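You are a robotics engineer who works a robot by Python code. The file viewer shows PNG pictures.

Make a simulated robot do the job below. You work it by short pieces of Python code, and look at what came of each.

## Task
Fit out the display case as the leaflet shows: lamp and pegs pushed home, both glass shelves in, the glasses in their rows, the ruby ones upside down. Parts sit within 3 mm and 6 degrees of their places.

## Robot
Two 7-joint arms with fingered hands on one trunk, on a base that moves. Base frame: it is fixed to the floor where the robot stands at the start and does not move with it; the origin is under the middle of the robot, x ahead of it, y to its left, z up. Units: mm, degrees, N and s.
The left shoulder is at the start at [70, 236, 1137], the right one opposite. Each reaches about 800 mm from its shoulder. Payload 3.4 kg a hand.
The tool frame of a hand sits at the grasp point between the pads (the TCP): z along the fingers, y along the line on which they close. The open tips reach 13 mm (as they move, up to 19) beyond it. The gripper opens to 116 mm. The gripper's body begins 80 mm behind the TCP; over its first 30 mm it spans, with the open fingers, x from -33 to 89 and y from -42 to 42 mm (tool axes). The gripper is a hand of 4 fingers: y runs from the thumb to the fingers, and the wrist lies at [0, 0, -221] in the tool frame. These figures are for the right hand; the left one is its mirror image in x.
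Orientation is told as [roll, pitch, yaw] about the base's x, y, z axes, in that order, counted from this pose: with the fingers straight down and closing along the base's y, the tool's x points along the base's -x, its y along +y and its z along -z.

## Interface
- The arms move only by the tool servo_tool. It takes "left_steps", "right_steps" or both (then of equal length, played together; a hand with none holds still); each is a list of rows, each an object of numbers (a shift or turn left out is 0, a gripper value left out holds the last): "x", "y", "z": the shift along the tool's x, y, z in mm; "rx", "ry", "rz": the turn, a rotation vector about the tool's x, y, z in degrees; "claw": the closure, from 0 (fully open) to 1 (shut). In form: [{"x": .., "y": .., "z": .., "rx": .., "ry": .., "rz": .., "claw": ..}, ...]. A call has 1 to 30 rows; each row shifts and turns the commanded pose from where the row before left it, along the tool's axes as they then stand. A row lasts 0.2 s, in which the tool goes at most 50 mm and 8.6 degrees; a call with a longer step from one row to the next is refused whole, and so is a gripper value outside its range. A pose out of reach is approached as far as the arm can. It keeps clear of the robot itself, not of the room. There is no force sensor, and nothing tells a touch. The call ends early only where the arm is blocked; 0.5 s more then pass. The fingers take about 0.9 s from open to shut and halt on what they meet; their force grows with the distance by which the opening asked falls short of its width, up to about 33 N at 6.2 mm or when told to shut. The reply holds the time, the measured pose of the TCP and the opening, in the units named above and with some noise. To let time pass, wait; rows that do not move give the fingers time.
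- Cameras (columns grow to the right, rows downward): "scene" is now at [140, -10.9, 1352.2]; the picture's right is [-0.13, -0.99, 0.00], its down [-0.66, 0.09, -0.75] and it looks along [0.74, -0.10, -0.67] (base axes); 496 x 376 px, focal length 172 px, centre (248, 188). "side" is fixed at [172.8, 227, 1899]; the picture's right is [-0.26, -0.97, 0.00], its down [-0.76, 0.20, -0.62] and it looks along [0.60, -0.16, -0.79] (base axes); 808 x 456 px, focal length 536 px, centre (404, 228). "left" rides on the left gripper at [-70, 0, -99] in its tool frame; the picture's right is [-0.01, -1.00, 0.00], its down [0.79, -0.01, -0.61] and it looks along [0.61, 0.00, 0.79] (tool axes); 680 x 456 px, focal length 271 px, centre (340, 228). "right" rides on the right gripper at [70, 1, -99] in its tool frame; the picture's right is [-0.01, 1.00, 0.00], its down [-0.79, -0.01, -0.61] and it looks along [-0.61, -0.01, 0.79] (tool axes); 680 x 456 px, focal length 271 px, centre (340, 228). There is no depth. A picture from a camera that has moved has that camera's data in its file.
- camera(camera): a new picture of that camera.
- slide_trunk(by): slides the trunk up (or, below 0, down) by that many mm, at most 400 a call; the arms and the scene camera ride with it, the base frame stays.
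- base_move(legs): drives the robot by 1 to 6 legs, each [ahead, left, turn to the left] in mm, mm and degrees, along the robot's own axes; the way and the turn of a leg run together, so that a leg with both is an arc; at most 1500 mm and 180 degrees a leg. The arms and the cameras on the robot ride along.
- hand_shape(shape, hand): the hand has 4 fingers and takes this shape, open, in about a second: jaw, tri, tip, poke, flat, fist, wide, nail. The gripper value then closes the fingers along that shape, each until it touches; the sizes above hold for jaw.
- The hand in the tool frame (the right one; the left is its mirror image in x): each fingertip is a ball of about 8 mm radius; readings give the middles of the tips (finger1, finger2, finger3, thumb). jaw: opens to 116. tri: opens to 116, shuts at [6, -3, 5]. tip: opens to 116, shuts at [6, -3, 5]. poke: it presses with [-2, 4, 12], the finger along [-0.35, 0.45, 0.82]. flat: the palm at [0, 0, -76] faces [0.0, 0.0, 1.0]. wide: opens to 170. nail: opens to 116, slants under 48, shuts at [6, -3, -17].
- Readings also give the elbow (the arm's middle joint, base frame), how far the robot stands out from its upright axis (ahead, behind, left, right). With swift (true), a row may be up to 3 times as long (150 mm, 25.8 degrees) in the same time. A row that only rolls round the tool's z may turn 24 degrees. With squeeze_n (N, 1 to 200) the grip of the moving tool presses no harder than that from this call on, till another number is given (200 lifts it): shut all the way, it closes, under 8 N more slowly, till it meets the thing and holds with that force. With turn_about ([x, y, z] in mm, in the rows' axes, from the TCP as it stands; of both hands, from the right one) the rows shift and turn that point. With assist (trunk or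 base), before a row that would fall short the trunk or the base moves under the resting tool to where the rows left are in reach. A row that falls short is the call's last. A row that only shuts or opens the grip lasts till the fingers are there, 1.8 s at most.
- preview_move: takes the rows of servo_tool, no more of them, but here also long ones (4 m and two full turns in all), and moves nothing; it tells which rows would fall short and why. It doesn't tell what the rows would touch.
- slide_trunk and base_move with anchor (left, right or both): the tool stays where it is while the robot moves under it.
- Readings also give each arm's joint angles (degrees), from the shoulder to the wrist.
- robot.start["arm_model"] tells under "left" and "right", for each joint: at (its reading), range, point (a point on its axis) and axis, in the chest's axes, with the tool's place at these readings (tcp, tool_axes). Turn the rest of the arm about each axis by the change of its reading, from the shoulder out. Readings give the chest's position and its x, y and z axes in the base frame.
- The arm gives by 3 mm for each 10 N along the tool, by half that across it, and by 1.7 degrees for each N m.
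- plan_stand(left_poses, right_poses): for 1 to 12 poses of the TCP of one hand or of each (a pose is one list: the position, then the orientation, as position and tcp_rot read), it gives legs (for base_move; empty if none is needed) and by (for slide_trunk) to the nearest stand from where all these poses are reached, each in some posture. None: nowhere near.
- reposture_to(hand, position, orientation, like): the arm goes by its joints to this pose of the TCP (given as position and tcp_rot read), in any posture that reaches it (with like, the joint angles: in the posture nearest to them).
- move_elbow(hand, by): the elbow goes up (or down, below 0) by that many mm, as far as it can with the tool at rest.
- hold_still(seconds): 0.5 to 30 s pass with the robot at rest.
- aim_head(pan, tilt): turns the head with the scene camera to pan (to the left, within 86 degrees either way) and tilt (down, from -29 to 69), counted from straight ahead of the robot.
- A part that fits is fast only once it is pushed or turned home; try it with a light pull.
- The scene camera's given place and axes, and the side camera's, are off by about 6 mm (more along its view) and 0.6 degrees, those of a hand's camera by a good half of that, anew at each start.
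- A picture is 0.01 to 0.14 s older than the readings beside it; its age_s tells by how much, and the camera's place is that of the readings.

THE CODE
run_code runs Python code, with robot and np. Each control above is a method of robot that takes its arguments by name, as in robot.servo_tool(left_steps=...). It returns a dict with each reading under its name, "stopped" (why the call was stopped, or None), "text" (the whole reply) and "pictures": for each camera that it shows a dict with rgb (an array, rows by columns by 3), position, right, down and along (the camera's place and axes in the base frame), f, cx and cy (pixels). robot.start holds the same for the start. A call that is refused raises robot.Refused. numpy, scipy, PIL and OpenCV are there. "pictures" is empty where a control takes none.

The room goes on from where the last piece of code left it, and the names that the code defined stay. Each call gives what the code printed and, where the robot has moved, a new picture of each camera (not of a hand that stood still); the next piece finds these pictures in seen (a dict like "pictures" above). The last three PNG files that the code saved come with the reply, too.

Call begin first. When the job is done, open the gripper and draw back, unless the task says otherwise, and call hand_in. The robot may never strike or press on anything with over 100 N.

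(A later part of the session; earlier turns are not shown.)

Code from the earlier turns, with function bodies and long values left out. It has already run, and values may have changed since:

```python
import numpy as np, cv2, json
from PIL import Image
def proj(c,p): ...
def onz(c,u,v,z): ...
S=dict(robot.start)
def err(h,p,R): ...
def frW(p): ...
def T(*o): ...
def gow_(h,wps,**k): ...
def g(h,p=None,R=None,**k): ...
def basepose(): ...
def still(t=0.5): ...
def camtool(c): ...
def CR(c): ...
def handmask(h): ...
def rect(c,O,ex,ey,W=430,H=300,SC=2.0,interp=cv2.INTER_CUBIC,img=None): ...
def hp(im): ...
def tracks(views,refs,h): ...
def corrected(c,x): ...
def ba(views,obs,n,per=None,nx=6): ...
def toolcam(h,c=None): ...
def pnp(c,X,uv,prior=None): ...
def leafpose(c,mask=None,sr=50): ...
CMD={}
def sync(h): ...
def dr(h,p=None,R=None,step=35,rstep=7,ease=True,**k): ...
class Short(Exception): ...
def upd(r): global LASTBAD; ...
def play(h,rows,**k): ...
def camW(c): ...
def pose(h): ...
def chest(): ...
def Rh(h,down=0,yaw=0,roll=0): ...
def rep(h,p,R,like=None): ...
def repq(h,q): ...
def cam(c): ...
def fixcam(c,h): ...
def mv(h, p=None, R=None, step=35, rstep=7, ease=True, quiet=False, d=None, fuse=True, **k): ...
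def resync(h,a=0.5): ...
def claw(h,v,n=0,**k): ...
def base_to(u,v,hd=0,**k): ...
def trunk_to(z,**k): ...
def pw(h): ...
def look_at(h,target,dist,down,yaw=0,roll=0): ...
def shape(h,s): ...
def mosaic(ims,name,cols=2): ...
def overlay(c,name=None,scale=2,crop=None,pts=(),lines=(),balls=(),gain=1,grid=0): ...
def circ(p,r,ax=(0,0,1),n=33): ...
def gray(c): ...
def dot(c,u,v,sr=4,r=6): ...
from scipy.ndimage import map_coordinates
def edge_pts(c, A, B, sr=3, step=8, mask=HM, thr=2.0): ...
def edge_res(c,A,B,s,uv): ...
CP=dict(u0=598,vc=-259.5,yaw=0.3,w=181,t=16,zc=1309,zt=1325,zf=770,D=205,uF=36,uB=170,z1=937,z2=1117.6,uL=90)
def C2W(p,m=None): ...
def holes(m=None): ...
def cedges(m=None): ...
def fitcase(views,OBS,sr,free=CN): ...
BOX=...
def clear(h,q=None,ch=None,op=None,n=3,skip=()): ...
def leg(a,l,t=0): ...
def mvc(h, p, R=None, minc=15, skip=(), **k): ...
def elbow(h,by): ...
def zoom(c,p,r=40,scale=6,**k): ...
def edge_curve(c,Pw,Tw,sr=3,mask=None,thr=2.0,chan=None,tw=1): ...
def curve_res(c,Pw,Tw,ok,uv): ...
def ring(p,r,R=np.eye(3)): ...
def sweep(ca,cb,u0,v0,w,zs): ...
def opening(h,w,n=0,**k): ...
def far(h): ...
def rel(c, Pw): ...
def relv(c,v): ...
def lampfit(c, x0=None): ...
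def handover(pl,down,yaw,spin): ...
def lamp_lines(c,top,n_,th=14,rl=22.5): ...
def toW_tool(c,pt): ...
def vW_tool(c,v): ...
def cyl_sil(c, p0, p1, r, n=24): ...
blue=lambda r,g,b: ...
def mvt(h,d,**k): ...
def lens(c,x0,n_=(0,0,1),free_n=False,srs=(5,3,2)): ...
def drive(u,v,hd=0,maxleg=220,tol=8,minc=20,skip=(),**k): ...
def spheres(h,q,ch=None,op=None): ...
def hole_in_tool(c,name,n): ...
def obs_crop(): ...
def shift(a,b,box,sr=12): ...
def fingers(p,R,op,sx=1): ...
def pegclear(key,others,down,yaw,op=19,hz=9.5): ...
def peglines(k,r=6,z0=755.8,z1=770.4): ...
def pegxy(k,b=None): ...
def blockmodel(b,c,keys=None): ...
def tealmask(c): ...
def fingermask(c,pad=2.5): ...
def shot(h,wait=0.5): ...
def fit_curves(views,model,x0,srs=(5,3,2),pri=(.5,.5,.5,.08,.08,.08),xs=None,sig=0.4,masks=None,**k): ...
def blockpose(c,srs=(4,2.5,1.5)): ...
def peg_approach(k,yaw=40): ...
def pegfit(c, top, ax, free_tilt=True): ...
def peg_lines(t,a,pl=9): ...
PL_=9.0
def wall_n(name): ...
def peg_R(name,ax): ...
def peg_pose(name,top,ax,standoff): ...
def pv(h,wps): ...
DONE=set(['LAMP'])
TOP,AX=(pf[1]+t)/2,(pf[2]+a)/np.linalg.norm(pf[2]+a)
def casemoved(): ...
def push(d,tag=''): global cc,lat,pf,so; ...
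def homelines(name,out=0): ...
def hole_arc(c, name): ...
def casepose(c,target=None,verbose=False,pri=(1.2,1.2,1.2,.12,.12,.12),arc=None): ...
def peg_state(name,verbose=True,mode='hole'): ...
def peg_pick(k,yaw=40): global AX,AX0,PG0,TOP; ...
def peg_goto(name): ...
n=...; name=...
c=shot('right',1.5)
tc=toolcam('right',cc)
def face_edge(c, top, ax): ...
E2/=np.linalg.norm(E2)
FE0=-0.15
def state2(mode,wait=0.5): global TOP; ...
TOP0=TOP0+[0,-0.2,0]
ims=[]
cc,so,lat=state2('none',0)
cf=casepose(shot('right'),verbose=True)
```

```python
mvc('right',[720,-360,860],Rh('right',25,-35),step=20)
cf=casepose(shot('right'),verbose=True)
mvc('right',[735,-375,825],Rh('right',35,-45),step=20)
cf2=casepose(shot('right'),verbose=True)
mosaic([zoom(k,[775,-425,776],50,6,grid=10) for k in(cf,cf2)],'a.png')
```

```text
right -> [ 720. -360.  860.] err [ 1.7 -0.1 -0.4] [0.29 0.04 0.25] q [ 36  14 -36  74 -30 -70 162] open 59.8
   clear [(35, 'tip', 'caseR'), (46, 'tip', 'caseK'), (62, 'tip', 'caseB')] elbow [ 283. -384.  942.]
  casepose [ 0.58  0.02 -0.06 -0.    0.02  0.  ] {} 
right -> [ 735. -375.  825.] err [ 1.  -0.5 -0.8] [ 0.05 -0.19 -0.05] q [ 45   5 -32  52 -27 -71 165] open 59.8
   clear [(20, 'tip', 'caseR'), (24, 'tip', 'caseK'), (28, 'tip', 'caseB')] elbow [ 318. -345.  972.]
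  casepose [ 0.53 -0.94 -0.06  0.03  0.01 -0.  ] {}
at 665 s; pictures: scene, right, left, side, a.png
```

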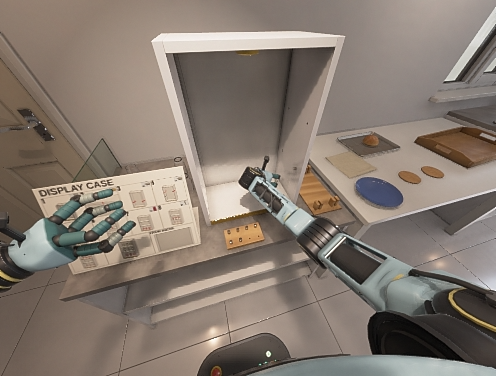

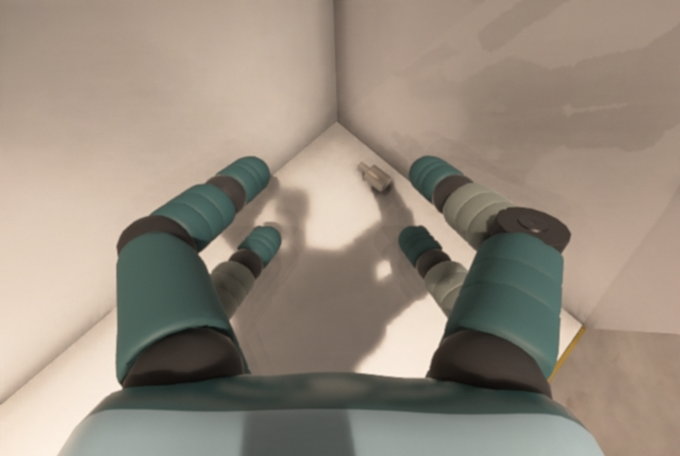

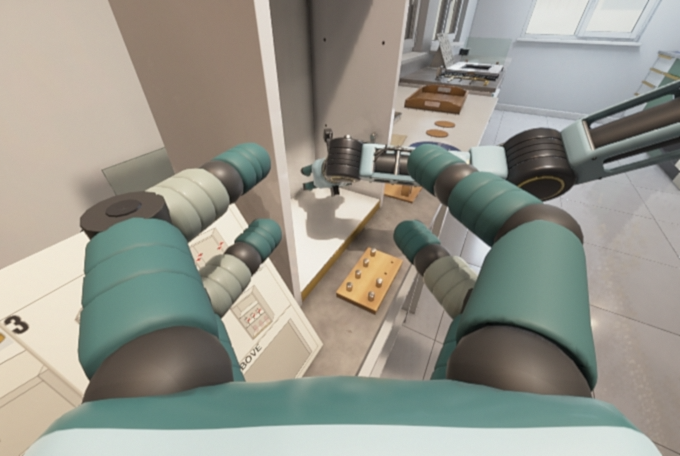

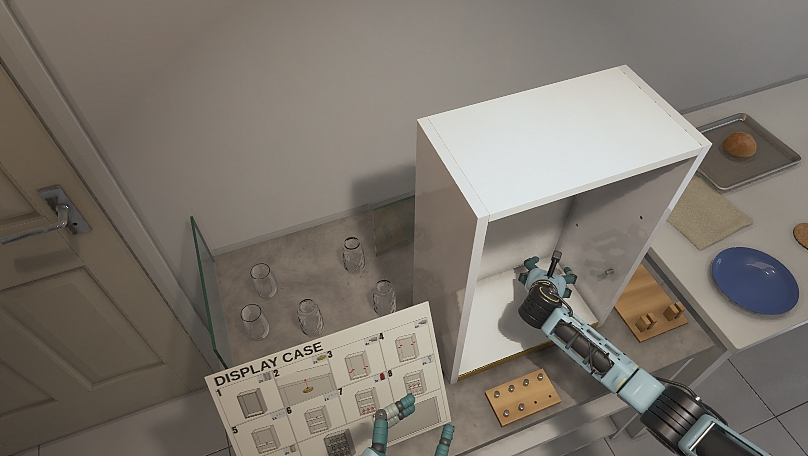

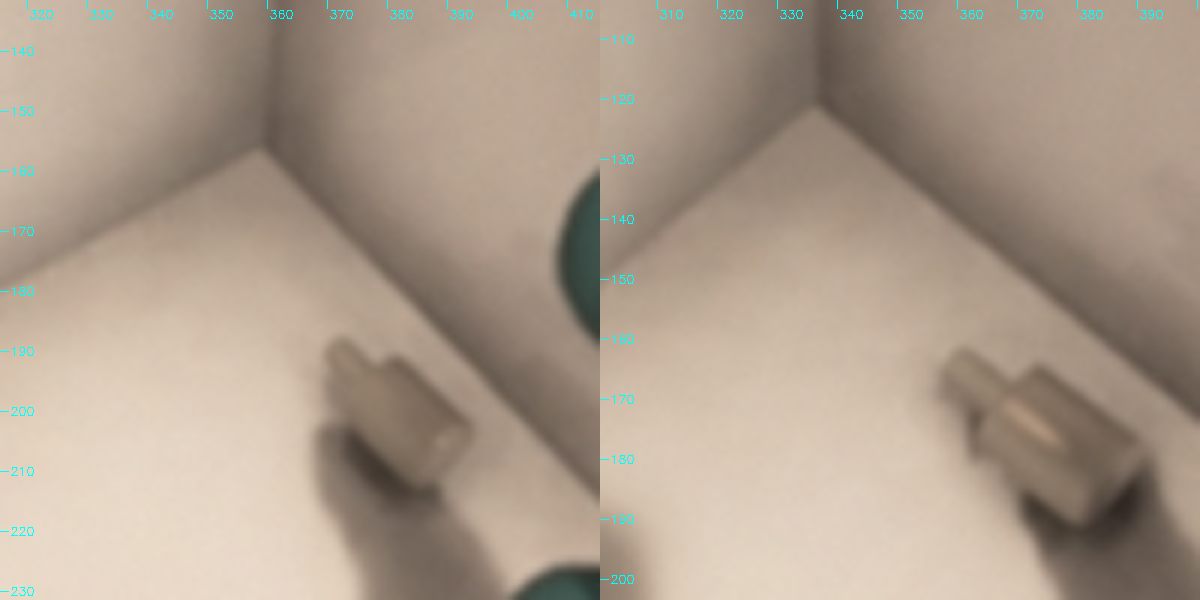

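```python
ZF=CP['zf']
def lying_model(x,c):
    a=np.array([np.cos(np.radians(x[2])),np.sin(np.radians(x[2])),0]);p=np.array([x[0],x[1],ZF+5.85]);w=p-c['position'];e=np.cross(a,w);e/=np.linalg.norm(e);f=np.cross(e,a);f*=-np.sign(f@w)
    Ps=[];Ts=[]
    for s in(-1,1):
        for t in np.linspace(-6,6,7):Ps.append(p+a*t+s*5.85*e);Ts.append(a)
        for t in np.linspace(10.5,14.5,3):Ps.append(p+a*t+s*2.5*e);Ts.append(a)
    sg=np.sign(a@w)
    for th in np.linspace(-0.9,0.9,7): Ps.append(p-a*7.3+5.6*(np.cos(th)*f*-sg+np.sin(th)*e));Ts.append(-np.sin(th)*f*-sg+np.cos(th)*e)
    Ps.append(p+a*16.4+f*sg*1.5);Ts.append(e)
    return np.array(Ps),np.array(Ts)
def lying_lines(x):
    a=np.array([np.cos(np.radians(x[2])),np.sin(np.radians(x[2])),0]);p=np.array([x[0],x[1],ZF+5.85]);return peg_lines(p-a*7.5,a)
h0=onz(cf2,378,177.5,ZF+5.85);t0=onz(cf2,359.5,164.5,ZF+5.85);print(h0,t0)
x,dx,e=fit_curves([cf,cf2],lying_model,[h0[0],h0[1],np.degrees(np.arctan2(*(t0-h0)[1::-1]))],srs=(2,1.5),pri=[.2,.2,.2,.02,.02,.02]);print(x,e,'wall at',C2W((x[0]-598,-CP['w'],0)),onz(cf2,400,175,ZF))
LY=x
mosaic([zoom(k,[*x[:2],776],25,12,lines=lying_lines(x)+[cedges()[8]]) for k in(cf,cf2)],'a.png')
```

```text
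[ 749.51 -424.63  776.34] [ 765.24 -422.94  776.34]
[ 749.62 -424.19    3.72] 0.07397043812283458 wall at [ 750.83 -440.44    0.  ] [ 741.59 -439.64  770.49]
at 665 s; pictures: a.png
```

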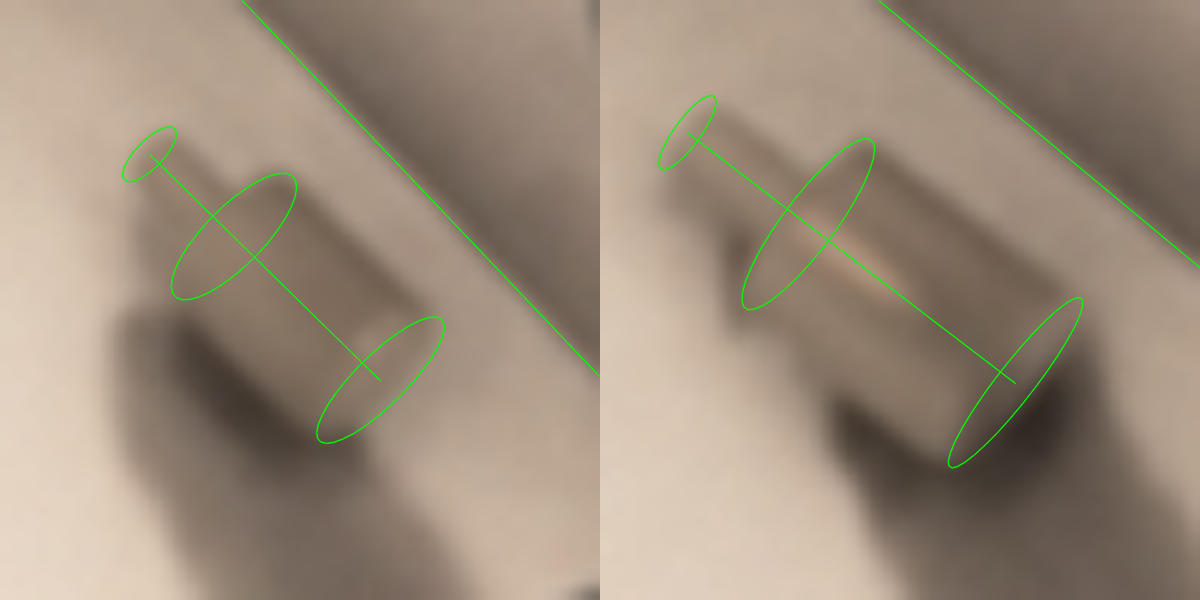

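```python
mvc('right',[700,-345,850],Rh('right',30,0),step=20)
opening('right',116,squeeze_n=10)
R=Rh('right',30,CP['yaw']);ft=np.array(S['right_fingertips']);tipR=min([t for t in ft if t[0]<0],key=lambda t:(R@t)[1]);print(tipR)
tgt=np.array([749.6,-431.0,ZF+17.9])
mvc('right',tgt+[0,12,25]-R@tipR,R,minc=5,step=12)
c=casepose(shot('right'),verbose=True);d=tgt+[0,0,6]-toW_tool(c,tipR);print(d)
mv('right',d=d,step=5);c=casepose(shot('right'),verbose=True);print('tip',toW_tool(c,tipR),clear('right',skip=('caseB',)))
overlay(c,'a.png',5,(380,170,560,320),lines=lying_lines(LY)+[cedges()[8]],balls=[(toW_tool(c,tipR),8)]);
```

```text
right -> [ 700. -345.  850.] err [ 1.5 -0.3 -2.1] [-0.25 -0.1  -0.23] q [ 26  33 -33  92   6 -46 131] open 59.8
   clear [(39, 'finger', 'caseR'), (53, 'tip', 'caseB'), (81, 'tip', 'table')] elbow [ 229. -471.  944.]
right opening 116.0 [[19.2, 65.1, 5.8], [-19.3, 66.0, 5.0], [-19.0, -65.6, 4.8], [18.4, -66.2, 5.4]]
[-19.3  66.    5. ]
right -> [ 754.51 -352.97  832.61] err [ 1.   2.3 -0. ] [ 0.2  -0.1  -0.11] q [ 36  28 -37  72  10 -37 126] open 115.7
   clear [(15, 'tip', 'caseR'), (29, 'tip', 'caseK'), (36, 'tip', 'caseB')] elbow [ 272. -446.  961.]
  casepose [ 0.31  0.64 -0.05 -0.02  0.02 -0.02] {} 
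[  0.14 -12.99 -18.17]
right -> [ 754.65 -365.96  814.43] err [ 1.2 -0.2 -0.8] [ 0.2  -0.1  -0.11] q [ 36  28 -36  69  11 -33 125] open 115.7
  casepose [-0.21  0.17  0.12 -0.01 -0.   -0.02] {} 
tip [ 749.91 -431.92  794.12] [(2, 'tip', 'caseR'), (29, 'tip', 'caseK'), (31, 'tip', 'rack')]
at 673 s; pictures: scene, right, left, side, a.png
```

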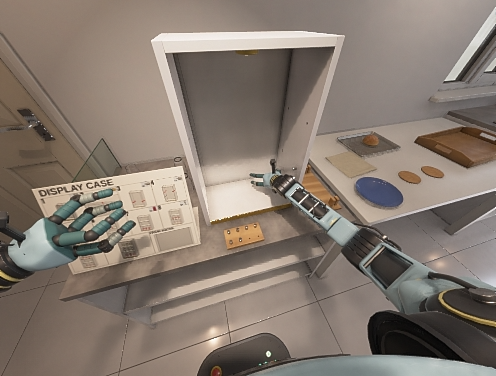

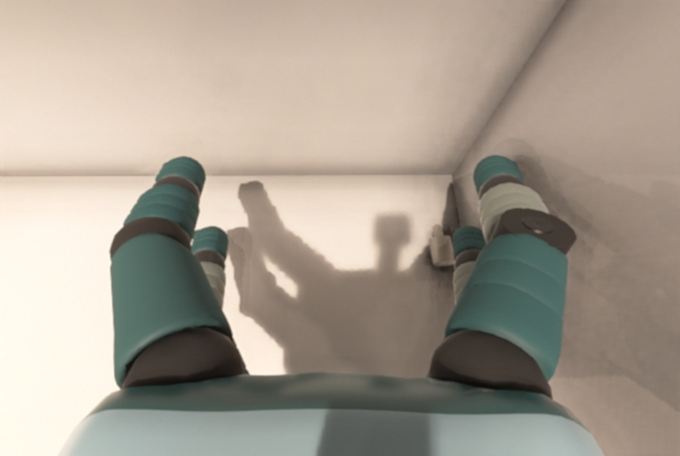

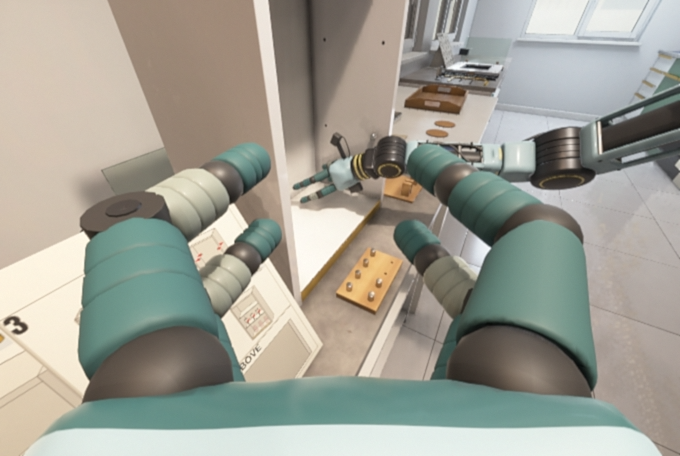

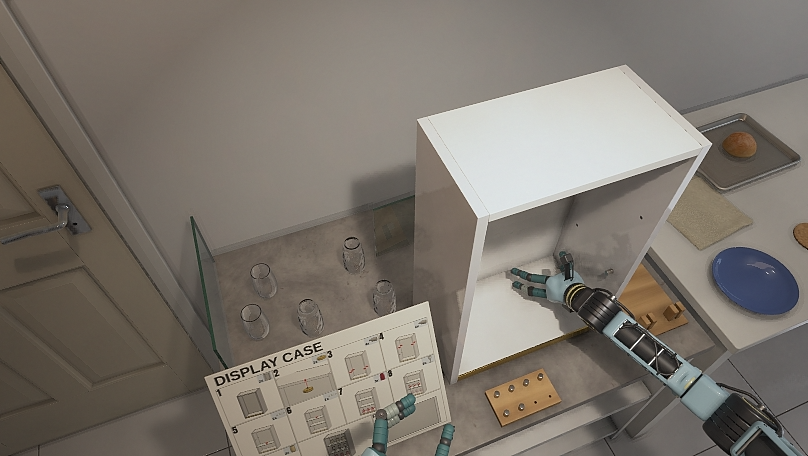

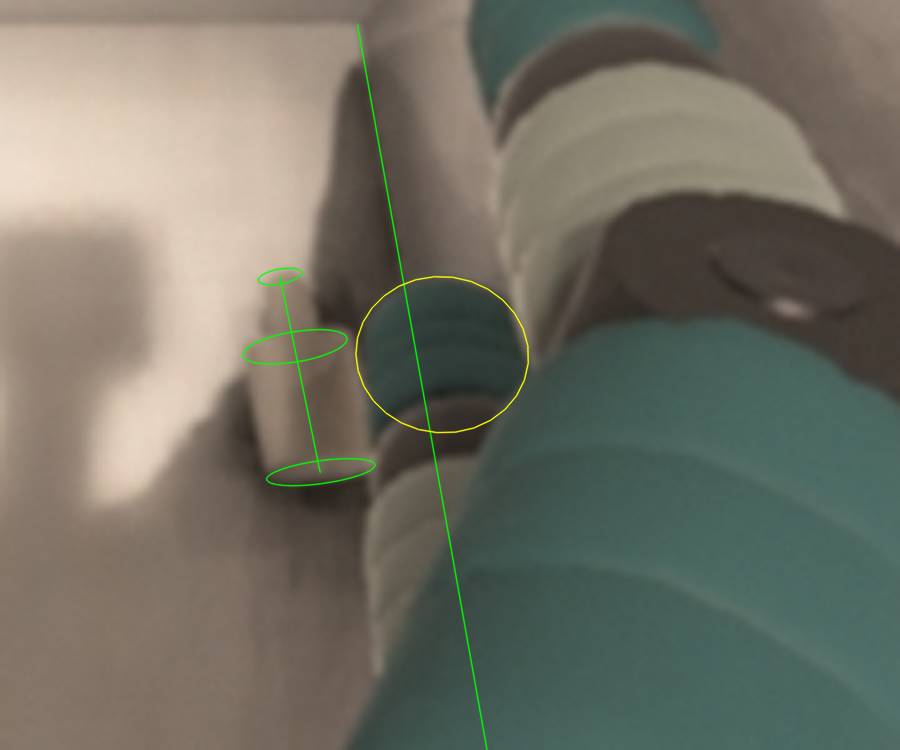

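```python
ims=[]
for d in([0,0.5,-6.8],[0,5,-1],[0,7,0],[0,8,0]):
    mv('right',d=d,step=1.5,quiet=True);c=casepose(shot('right'));print('tip',toW_tool(c,tipR),S['right_fingertips'][1],err('right',*CMD['right'])[0])
    ims.append(overlay(c,None,4,(350,180,520,300),lines=lying_lines(LY)))
mosaic(ims,'a.png')
```

```text
tip [ 750.12 -431.29  788.4 ] [-19.3, 66.0, 5.0] [1.5 0.6 0.2]
tip [ 750.48 -428.87  787.27] [-19.3, 66.0, 5.0] [ 2.1 -2.3  0.9]
tip [ 750.12 -419.63  787.89] [-19.6, 66.0, 4.1] [ 1.5 -0.7 -0.1]
tip [ 749.65 -411.21  787.91] [-18.8, 65.3, 4.2] [ 1.2  0.3 -0.1]
at 682 s; pictures: scene, right, left, side, a.png
```

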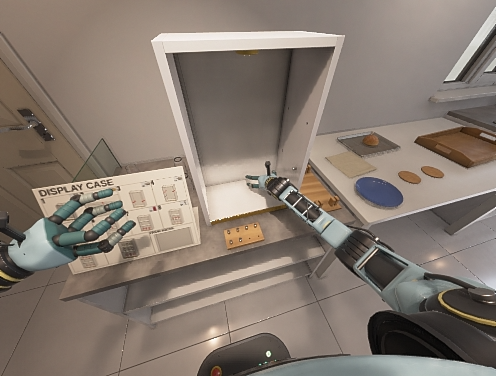

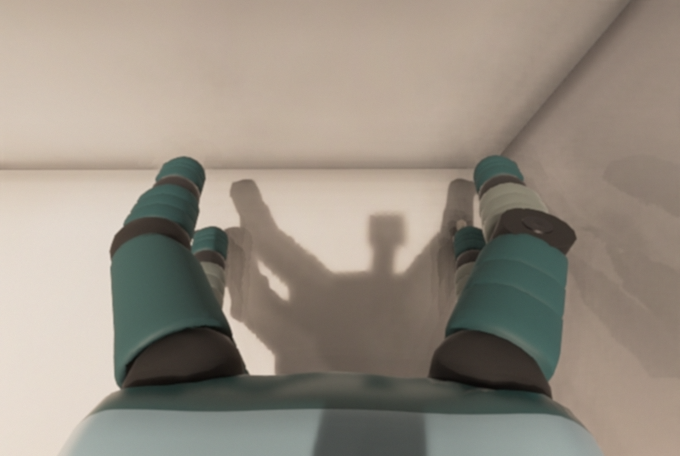

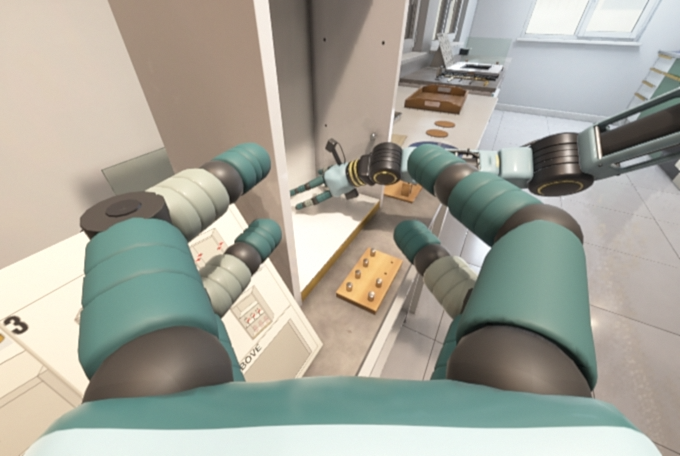

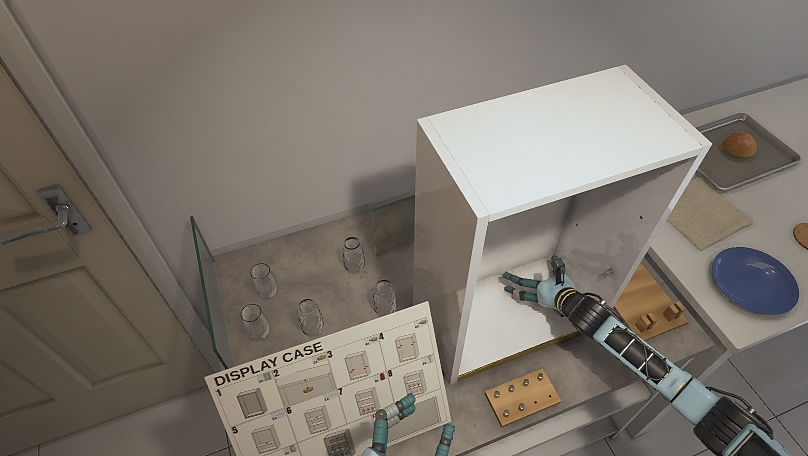

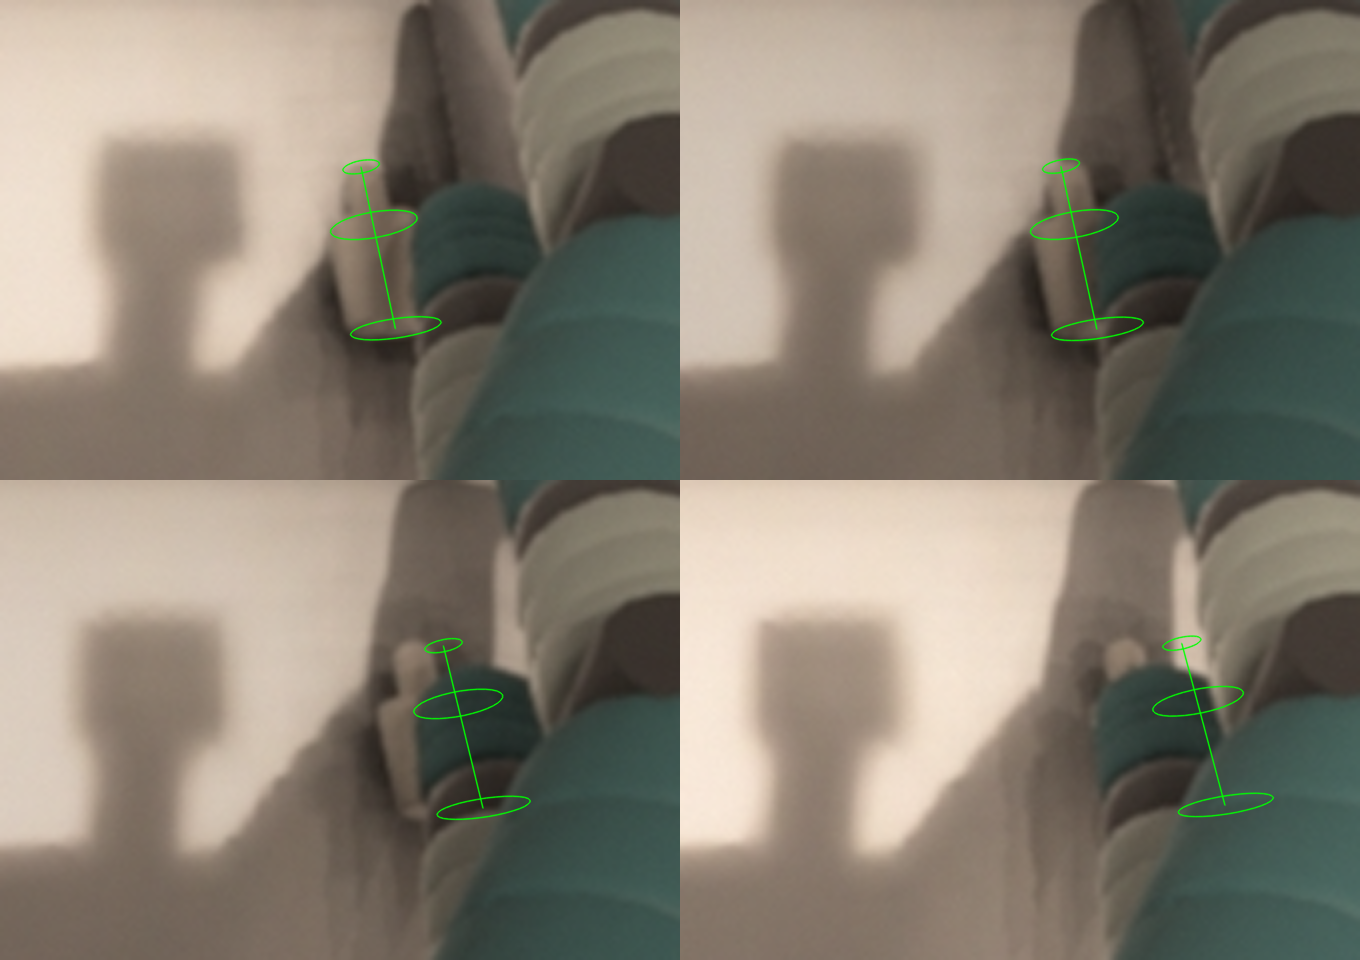

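```python
mv('right',d=[0,0,6],step=1.5,quiet=True);mv('right',d=[0,-19.5,0],step=5,quiet=True)
c=casepose(shot('right'));x,dx,e=fit_curves([c],lying_model,LY+[0,7,0],srs=(4,2,1.5),pri=[1e-3]*6);print(x,e,'tip',toW_tool(c,tipR))
overlay(c,'a.png',5,(350,180,520,300),lines=lying_lines(x));
```

```text
[ 749.35 -415.42    4.38] 0.15038256706191483 tip [ 749.46 -430.76  794.25]
at 685 s; pictures: scene, right, left, side, a.png
```

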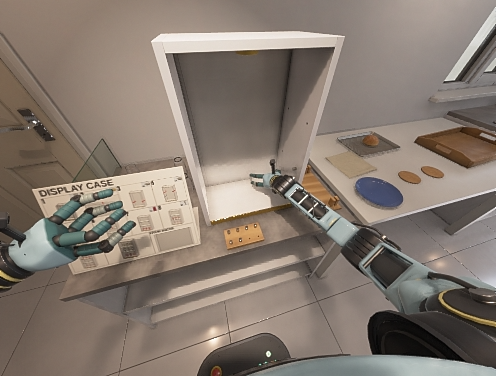

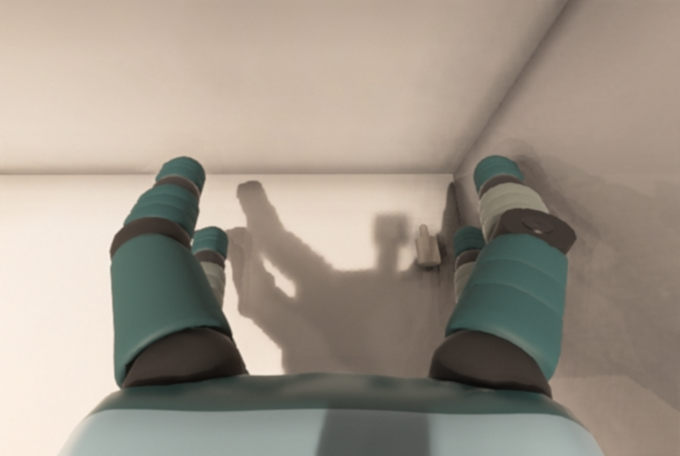

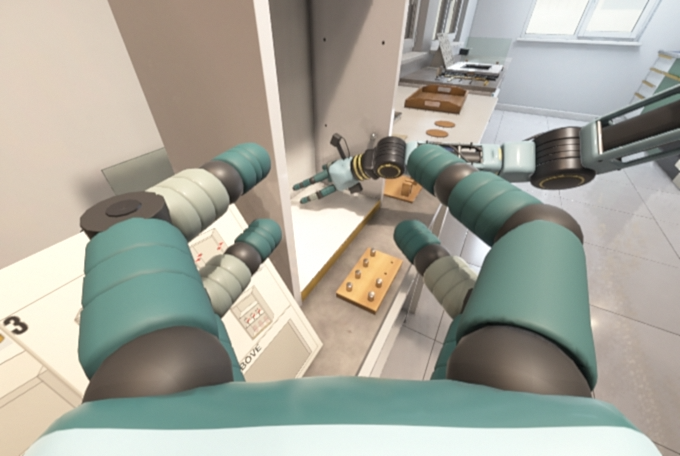

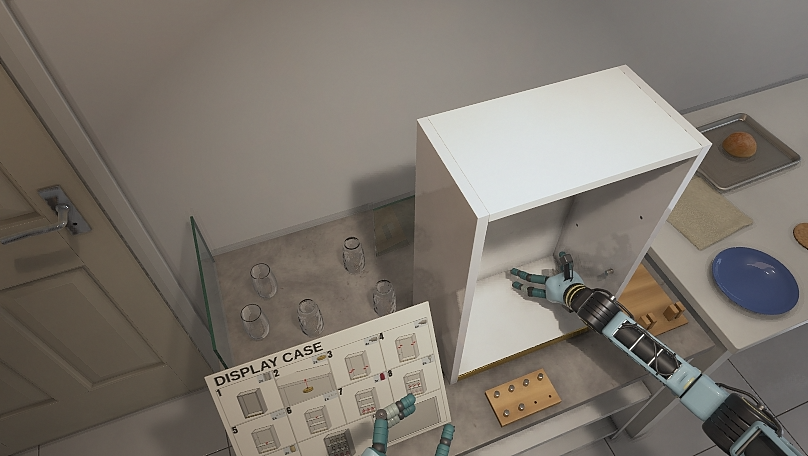

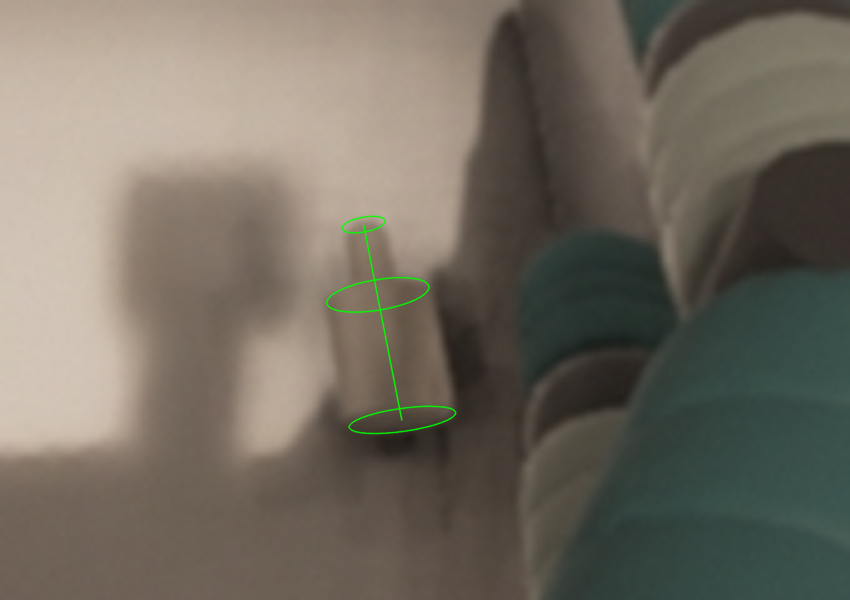

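```python
import time, inspect
print(pose('right'), pose('left'))
print(tipR, LY)
```

```text
(array([ 756.05, -364.03,  812.9 ]), array([[ 0.5 ,  0.01,  0.87],
       [ 0.  , -1.  ,  0.  ],
       [ 0.87, -0.  , -0.5 ]])) (array([ 439.54,   73.42, 1089.7 ]), array([[-0.  ,  0.87,  0.5 ],
       [-0.  ,  0.5 , -0.87],
       [-1.  , -0.  , -0.  ]]))
[-19.3  66.    5. ] [ 749.62 -424.19    3.72]
at 685 s; pictures: none, as the robot has not moved
```

```python
c=shot('right'); overlay(c,'r.png',scale=2)
c2=shot('left'); overlay(c2,'l.png',scale=2)
c3=shot('scene'); overlay(c3,'s.png',scale=2)
print(BOX.keys())
```

```text
dict_keys(['table', 'table2', 'wall', 'cab', 'caseL', 'caseR', 'caseT', 'caseB', 'caseK', 'shA', 'shB', 'rack', 'block', 'leafbase', 'leaf0', 'leaf1', 'leaf2', 'leaf3', 'leaf4', 'leaf5', 'leaf6', 'leaf7', 'leaf8', 'leaf9', 'am1', 'am2', 'ru1', 'ru2', 'ru3', 'am3', 'st1', 'st2', 'st3'])
at 687 s; pictures: scene, side, r.png, l.png, s.png
```

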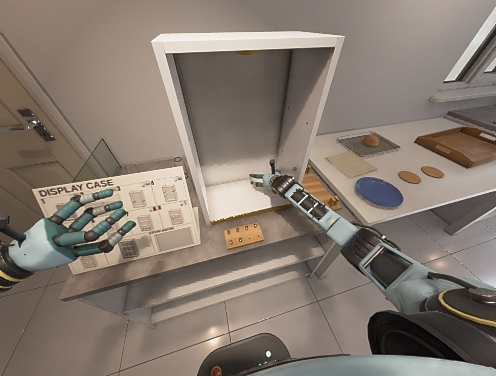

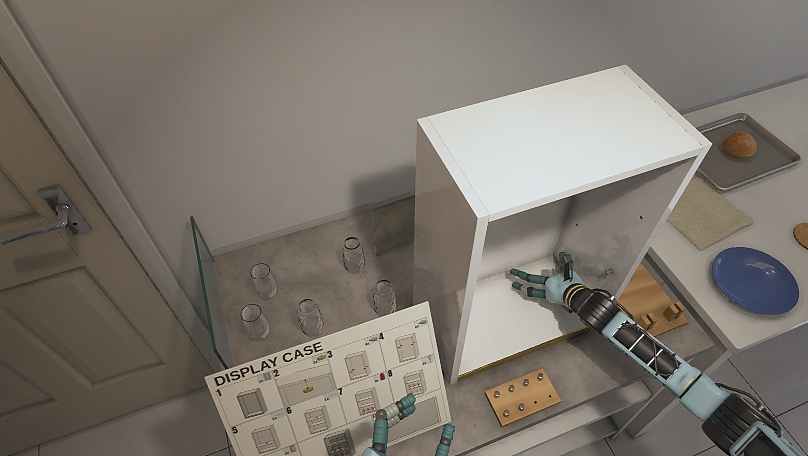

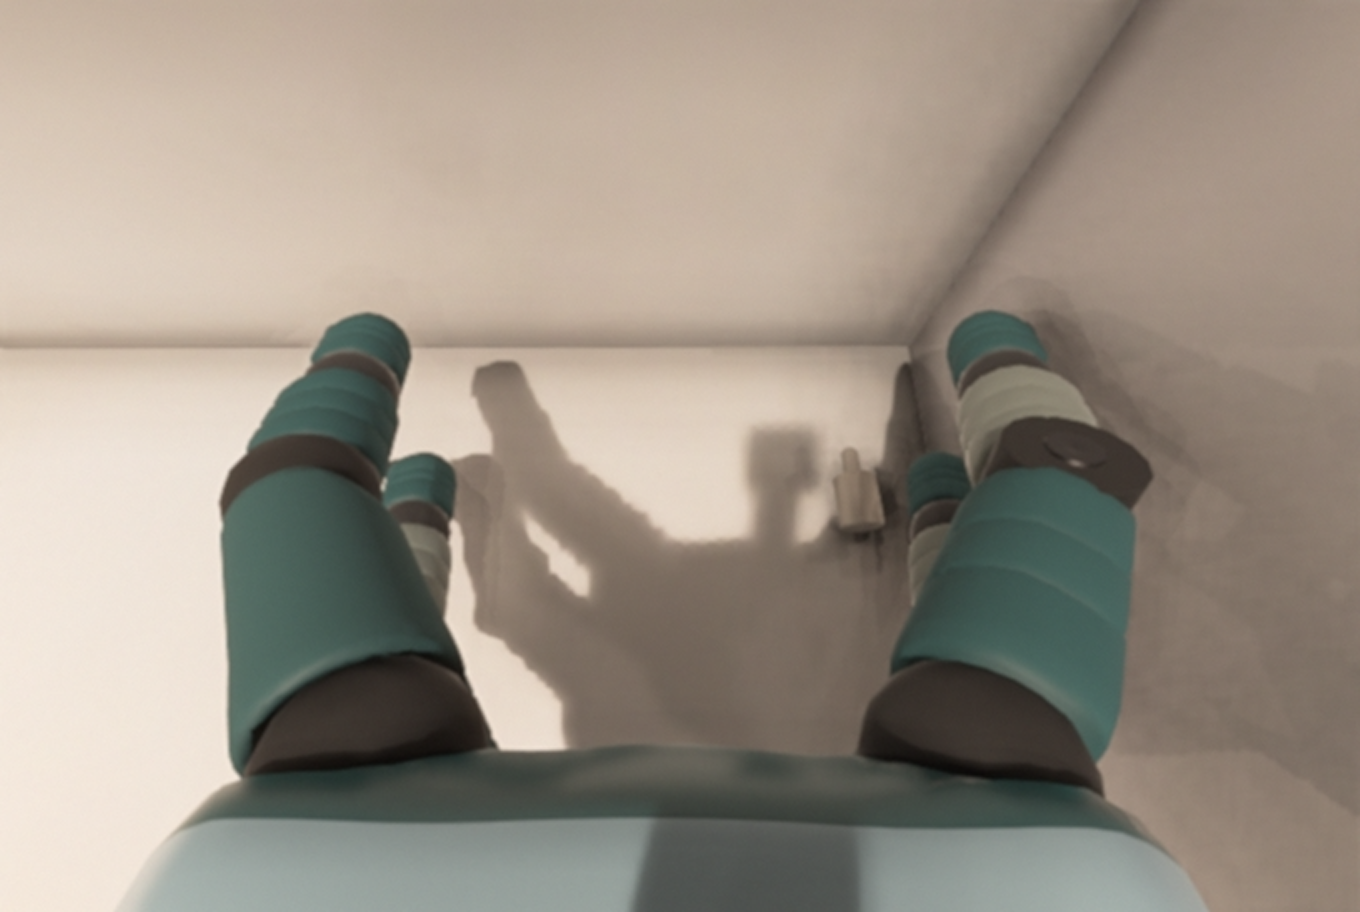

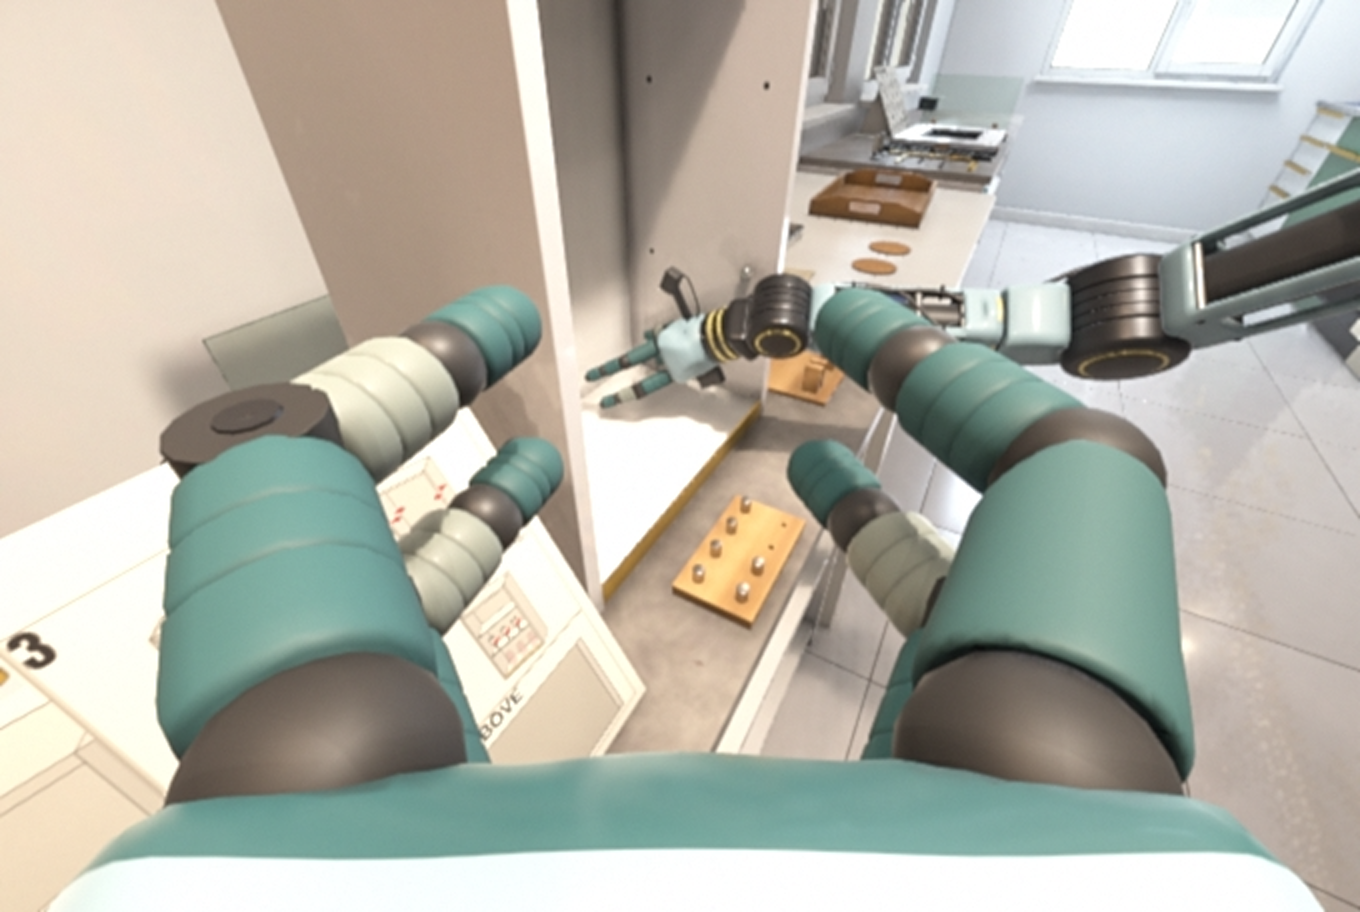

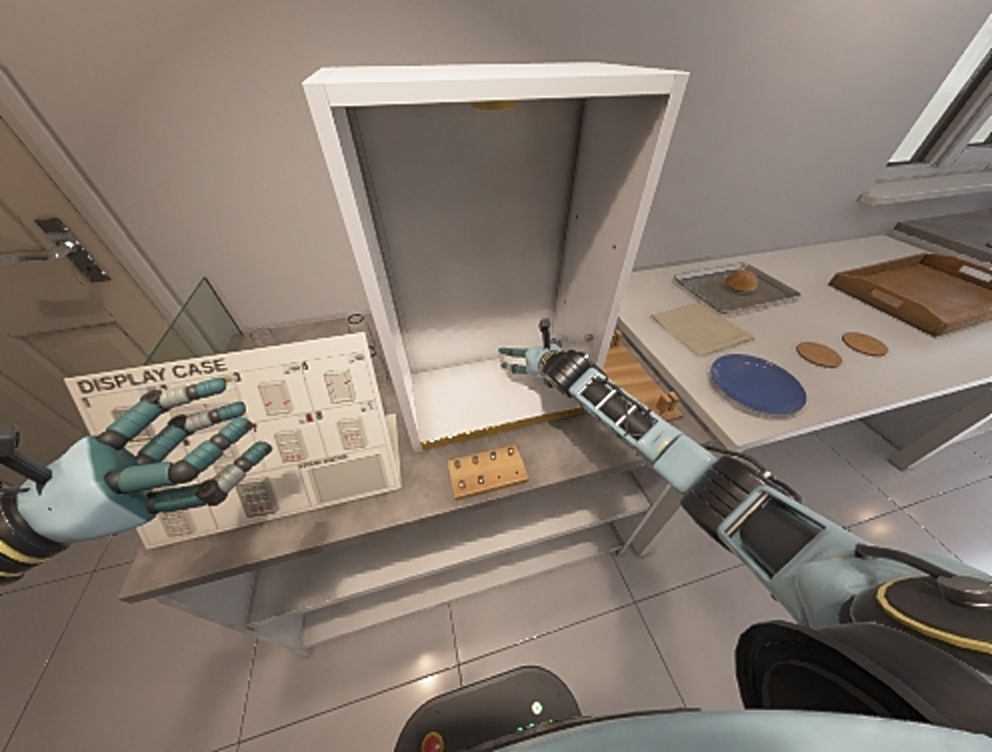

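```python
def lyfit(x0,srs=(4,2,1.5)):
    c=shot('right');cc=casepose(c)
    x,dx,e=fit_curves([c],lying_model,x0,srs=srs,pri=[1e-3]*6,xs=[5,5,10]);return c,x,e
c,LY,e=lyfit([749.4,-415.4,4]);print(LY,e)
p,R=pose('right');print('tip',p+R@tipR)
mv('right',d=[0,0,-8],step=4,quiet=True)
mv('right',d=[0,0,-5.5],step=2,quiet=True)
p,R=pose('right');print('tip',p+R@tipR, clear('right'))
mv('right',d=[0,12,0],step=1.2,quiet=True,ease=False)
c=shot('right',1.0);p,R=pose('right');print('tip',p+R@tipR)
overlay(c,'r.png',scale=4,crop=(280,150,520,330))
```

```text
[ 750.46 -415.83    4.24] 0.1019581554155587
tip [ 751.3  -431.47  792.33]
tip [ 750.22 -430.64  780.42] [(1, 'tip', 'caseR'), (4, 'tip', 'caseB'), (27, 'tip', 'caseK')]
tip [ 750.41 -418.09  780.13]
at 693 s; pictures: scene, right, side, r.png
```

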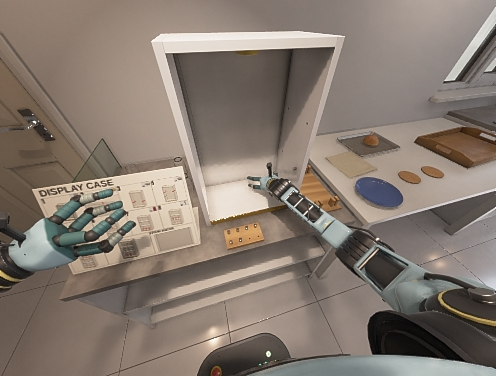

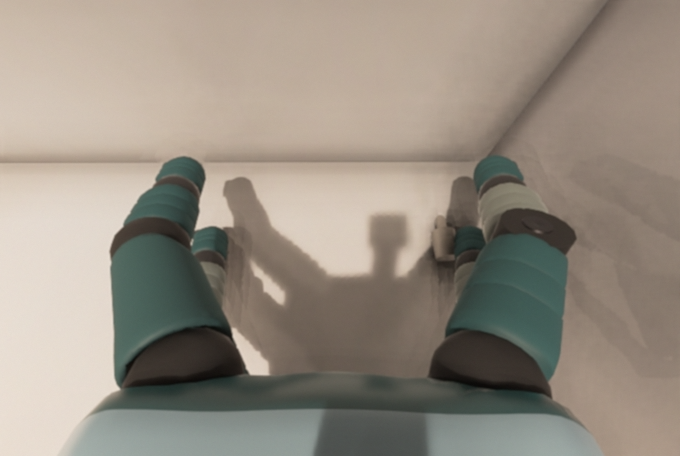

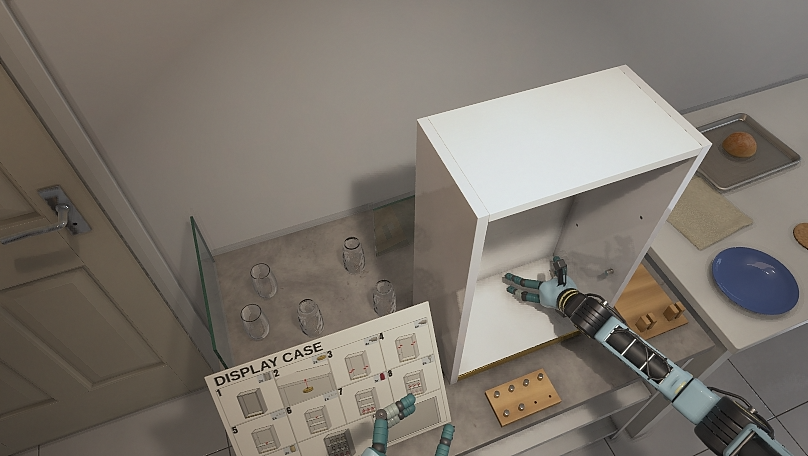

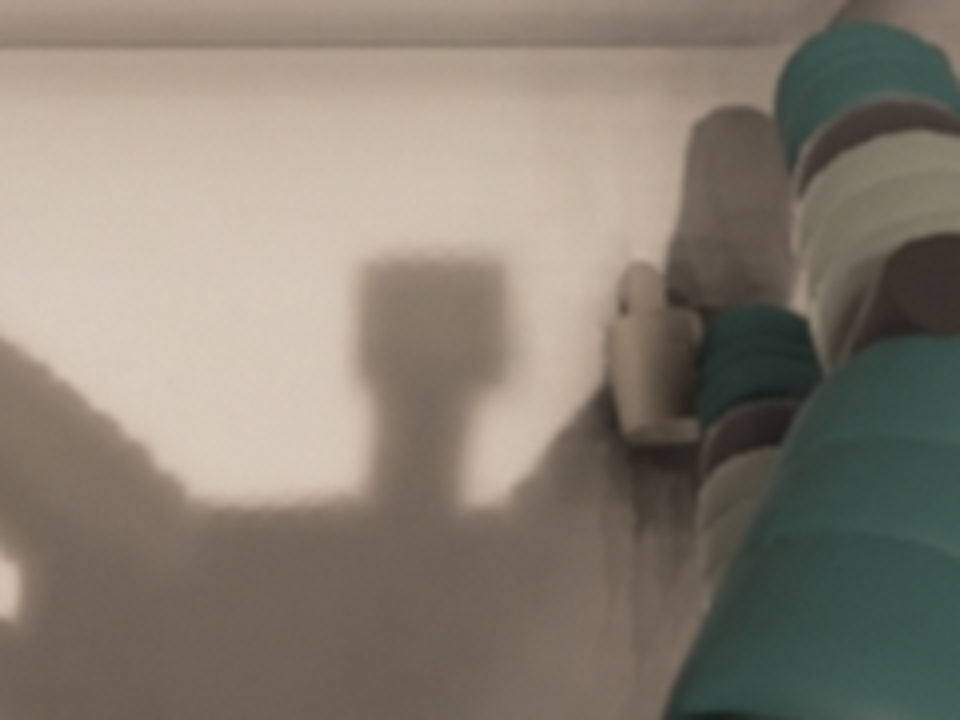

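```python
ims=[]
for i in range(3):
    mv('right',d=[0,22,0],step=1.8,quiet=True,ease=True)
    c=shot('right',0.7);p,R=pose('right');t=p+R@tipR
    x,dx,e=fit_curves([c],lying_model,[LY[0],t[1]+13.4,LY[2]],srs=(4,2,1.5),pri=[1e-3]*6,xs=[5,5,10]);print('tip',t,'peg',x,e);LY=x
    ims.append(overlay(c,None,5,(390,190,490,290),lines=lying_lines(x)))
    if abs(x[0]-t[0])>4 or abs(x[2])>20:break
Image.fromarray(np.hstack(ims)).save('r.png')
```

```text
tip [ 750.92 -396.81  778.63] peg [ 750.05 -383.6     6.04] 0.19420954873743193
tip [ 748.71 -374.71  778.33] peg [ 748.14 -362.63    3.39] 0.13310156099606382
tip [ 751.81 -352.62  780.14] peg [ 748.01 -339.81    6.9 ] 0.14027448072706925
at 705 s; pictures: scene, right, left, side, r.png
```

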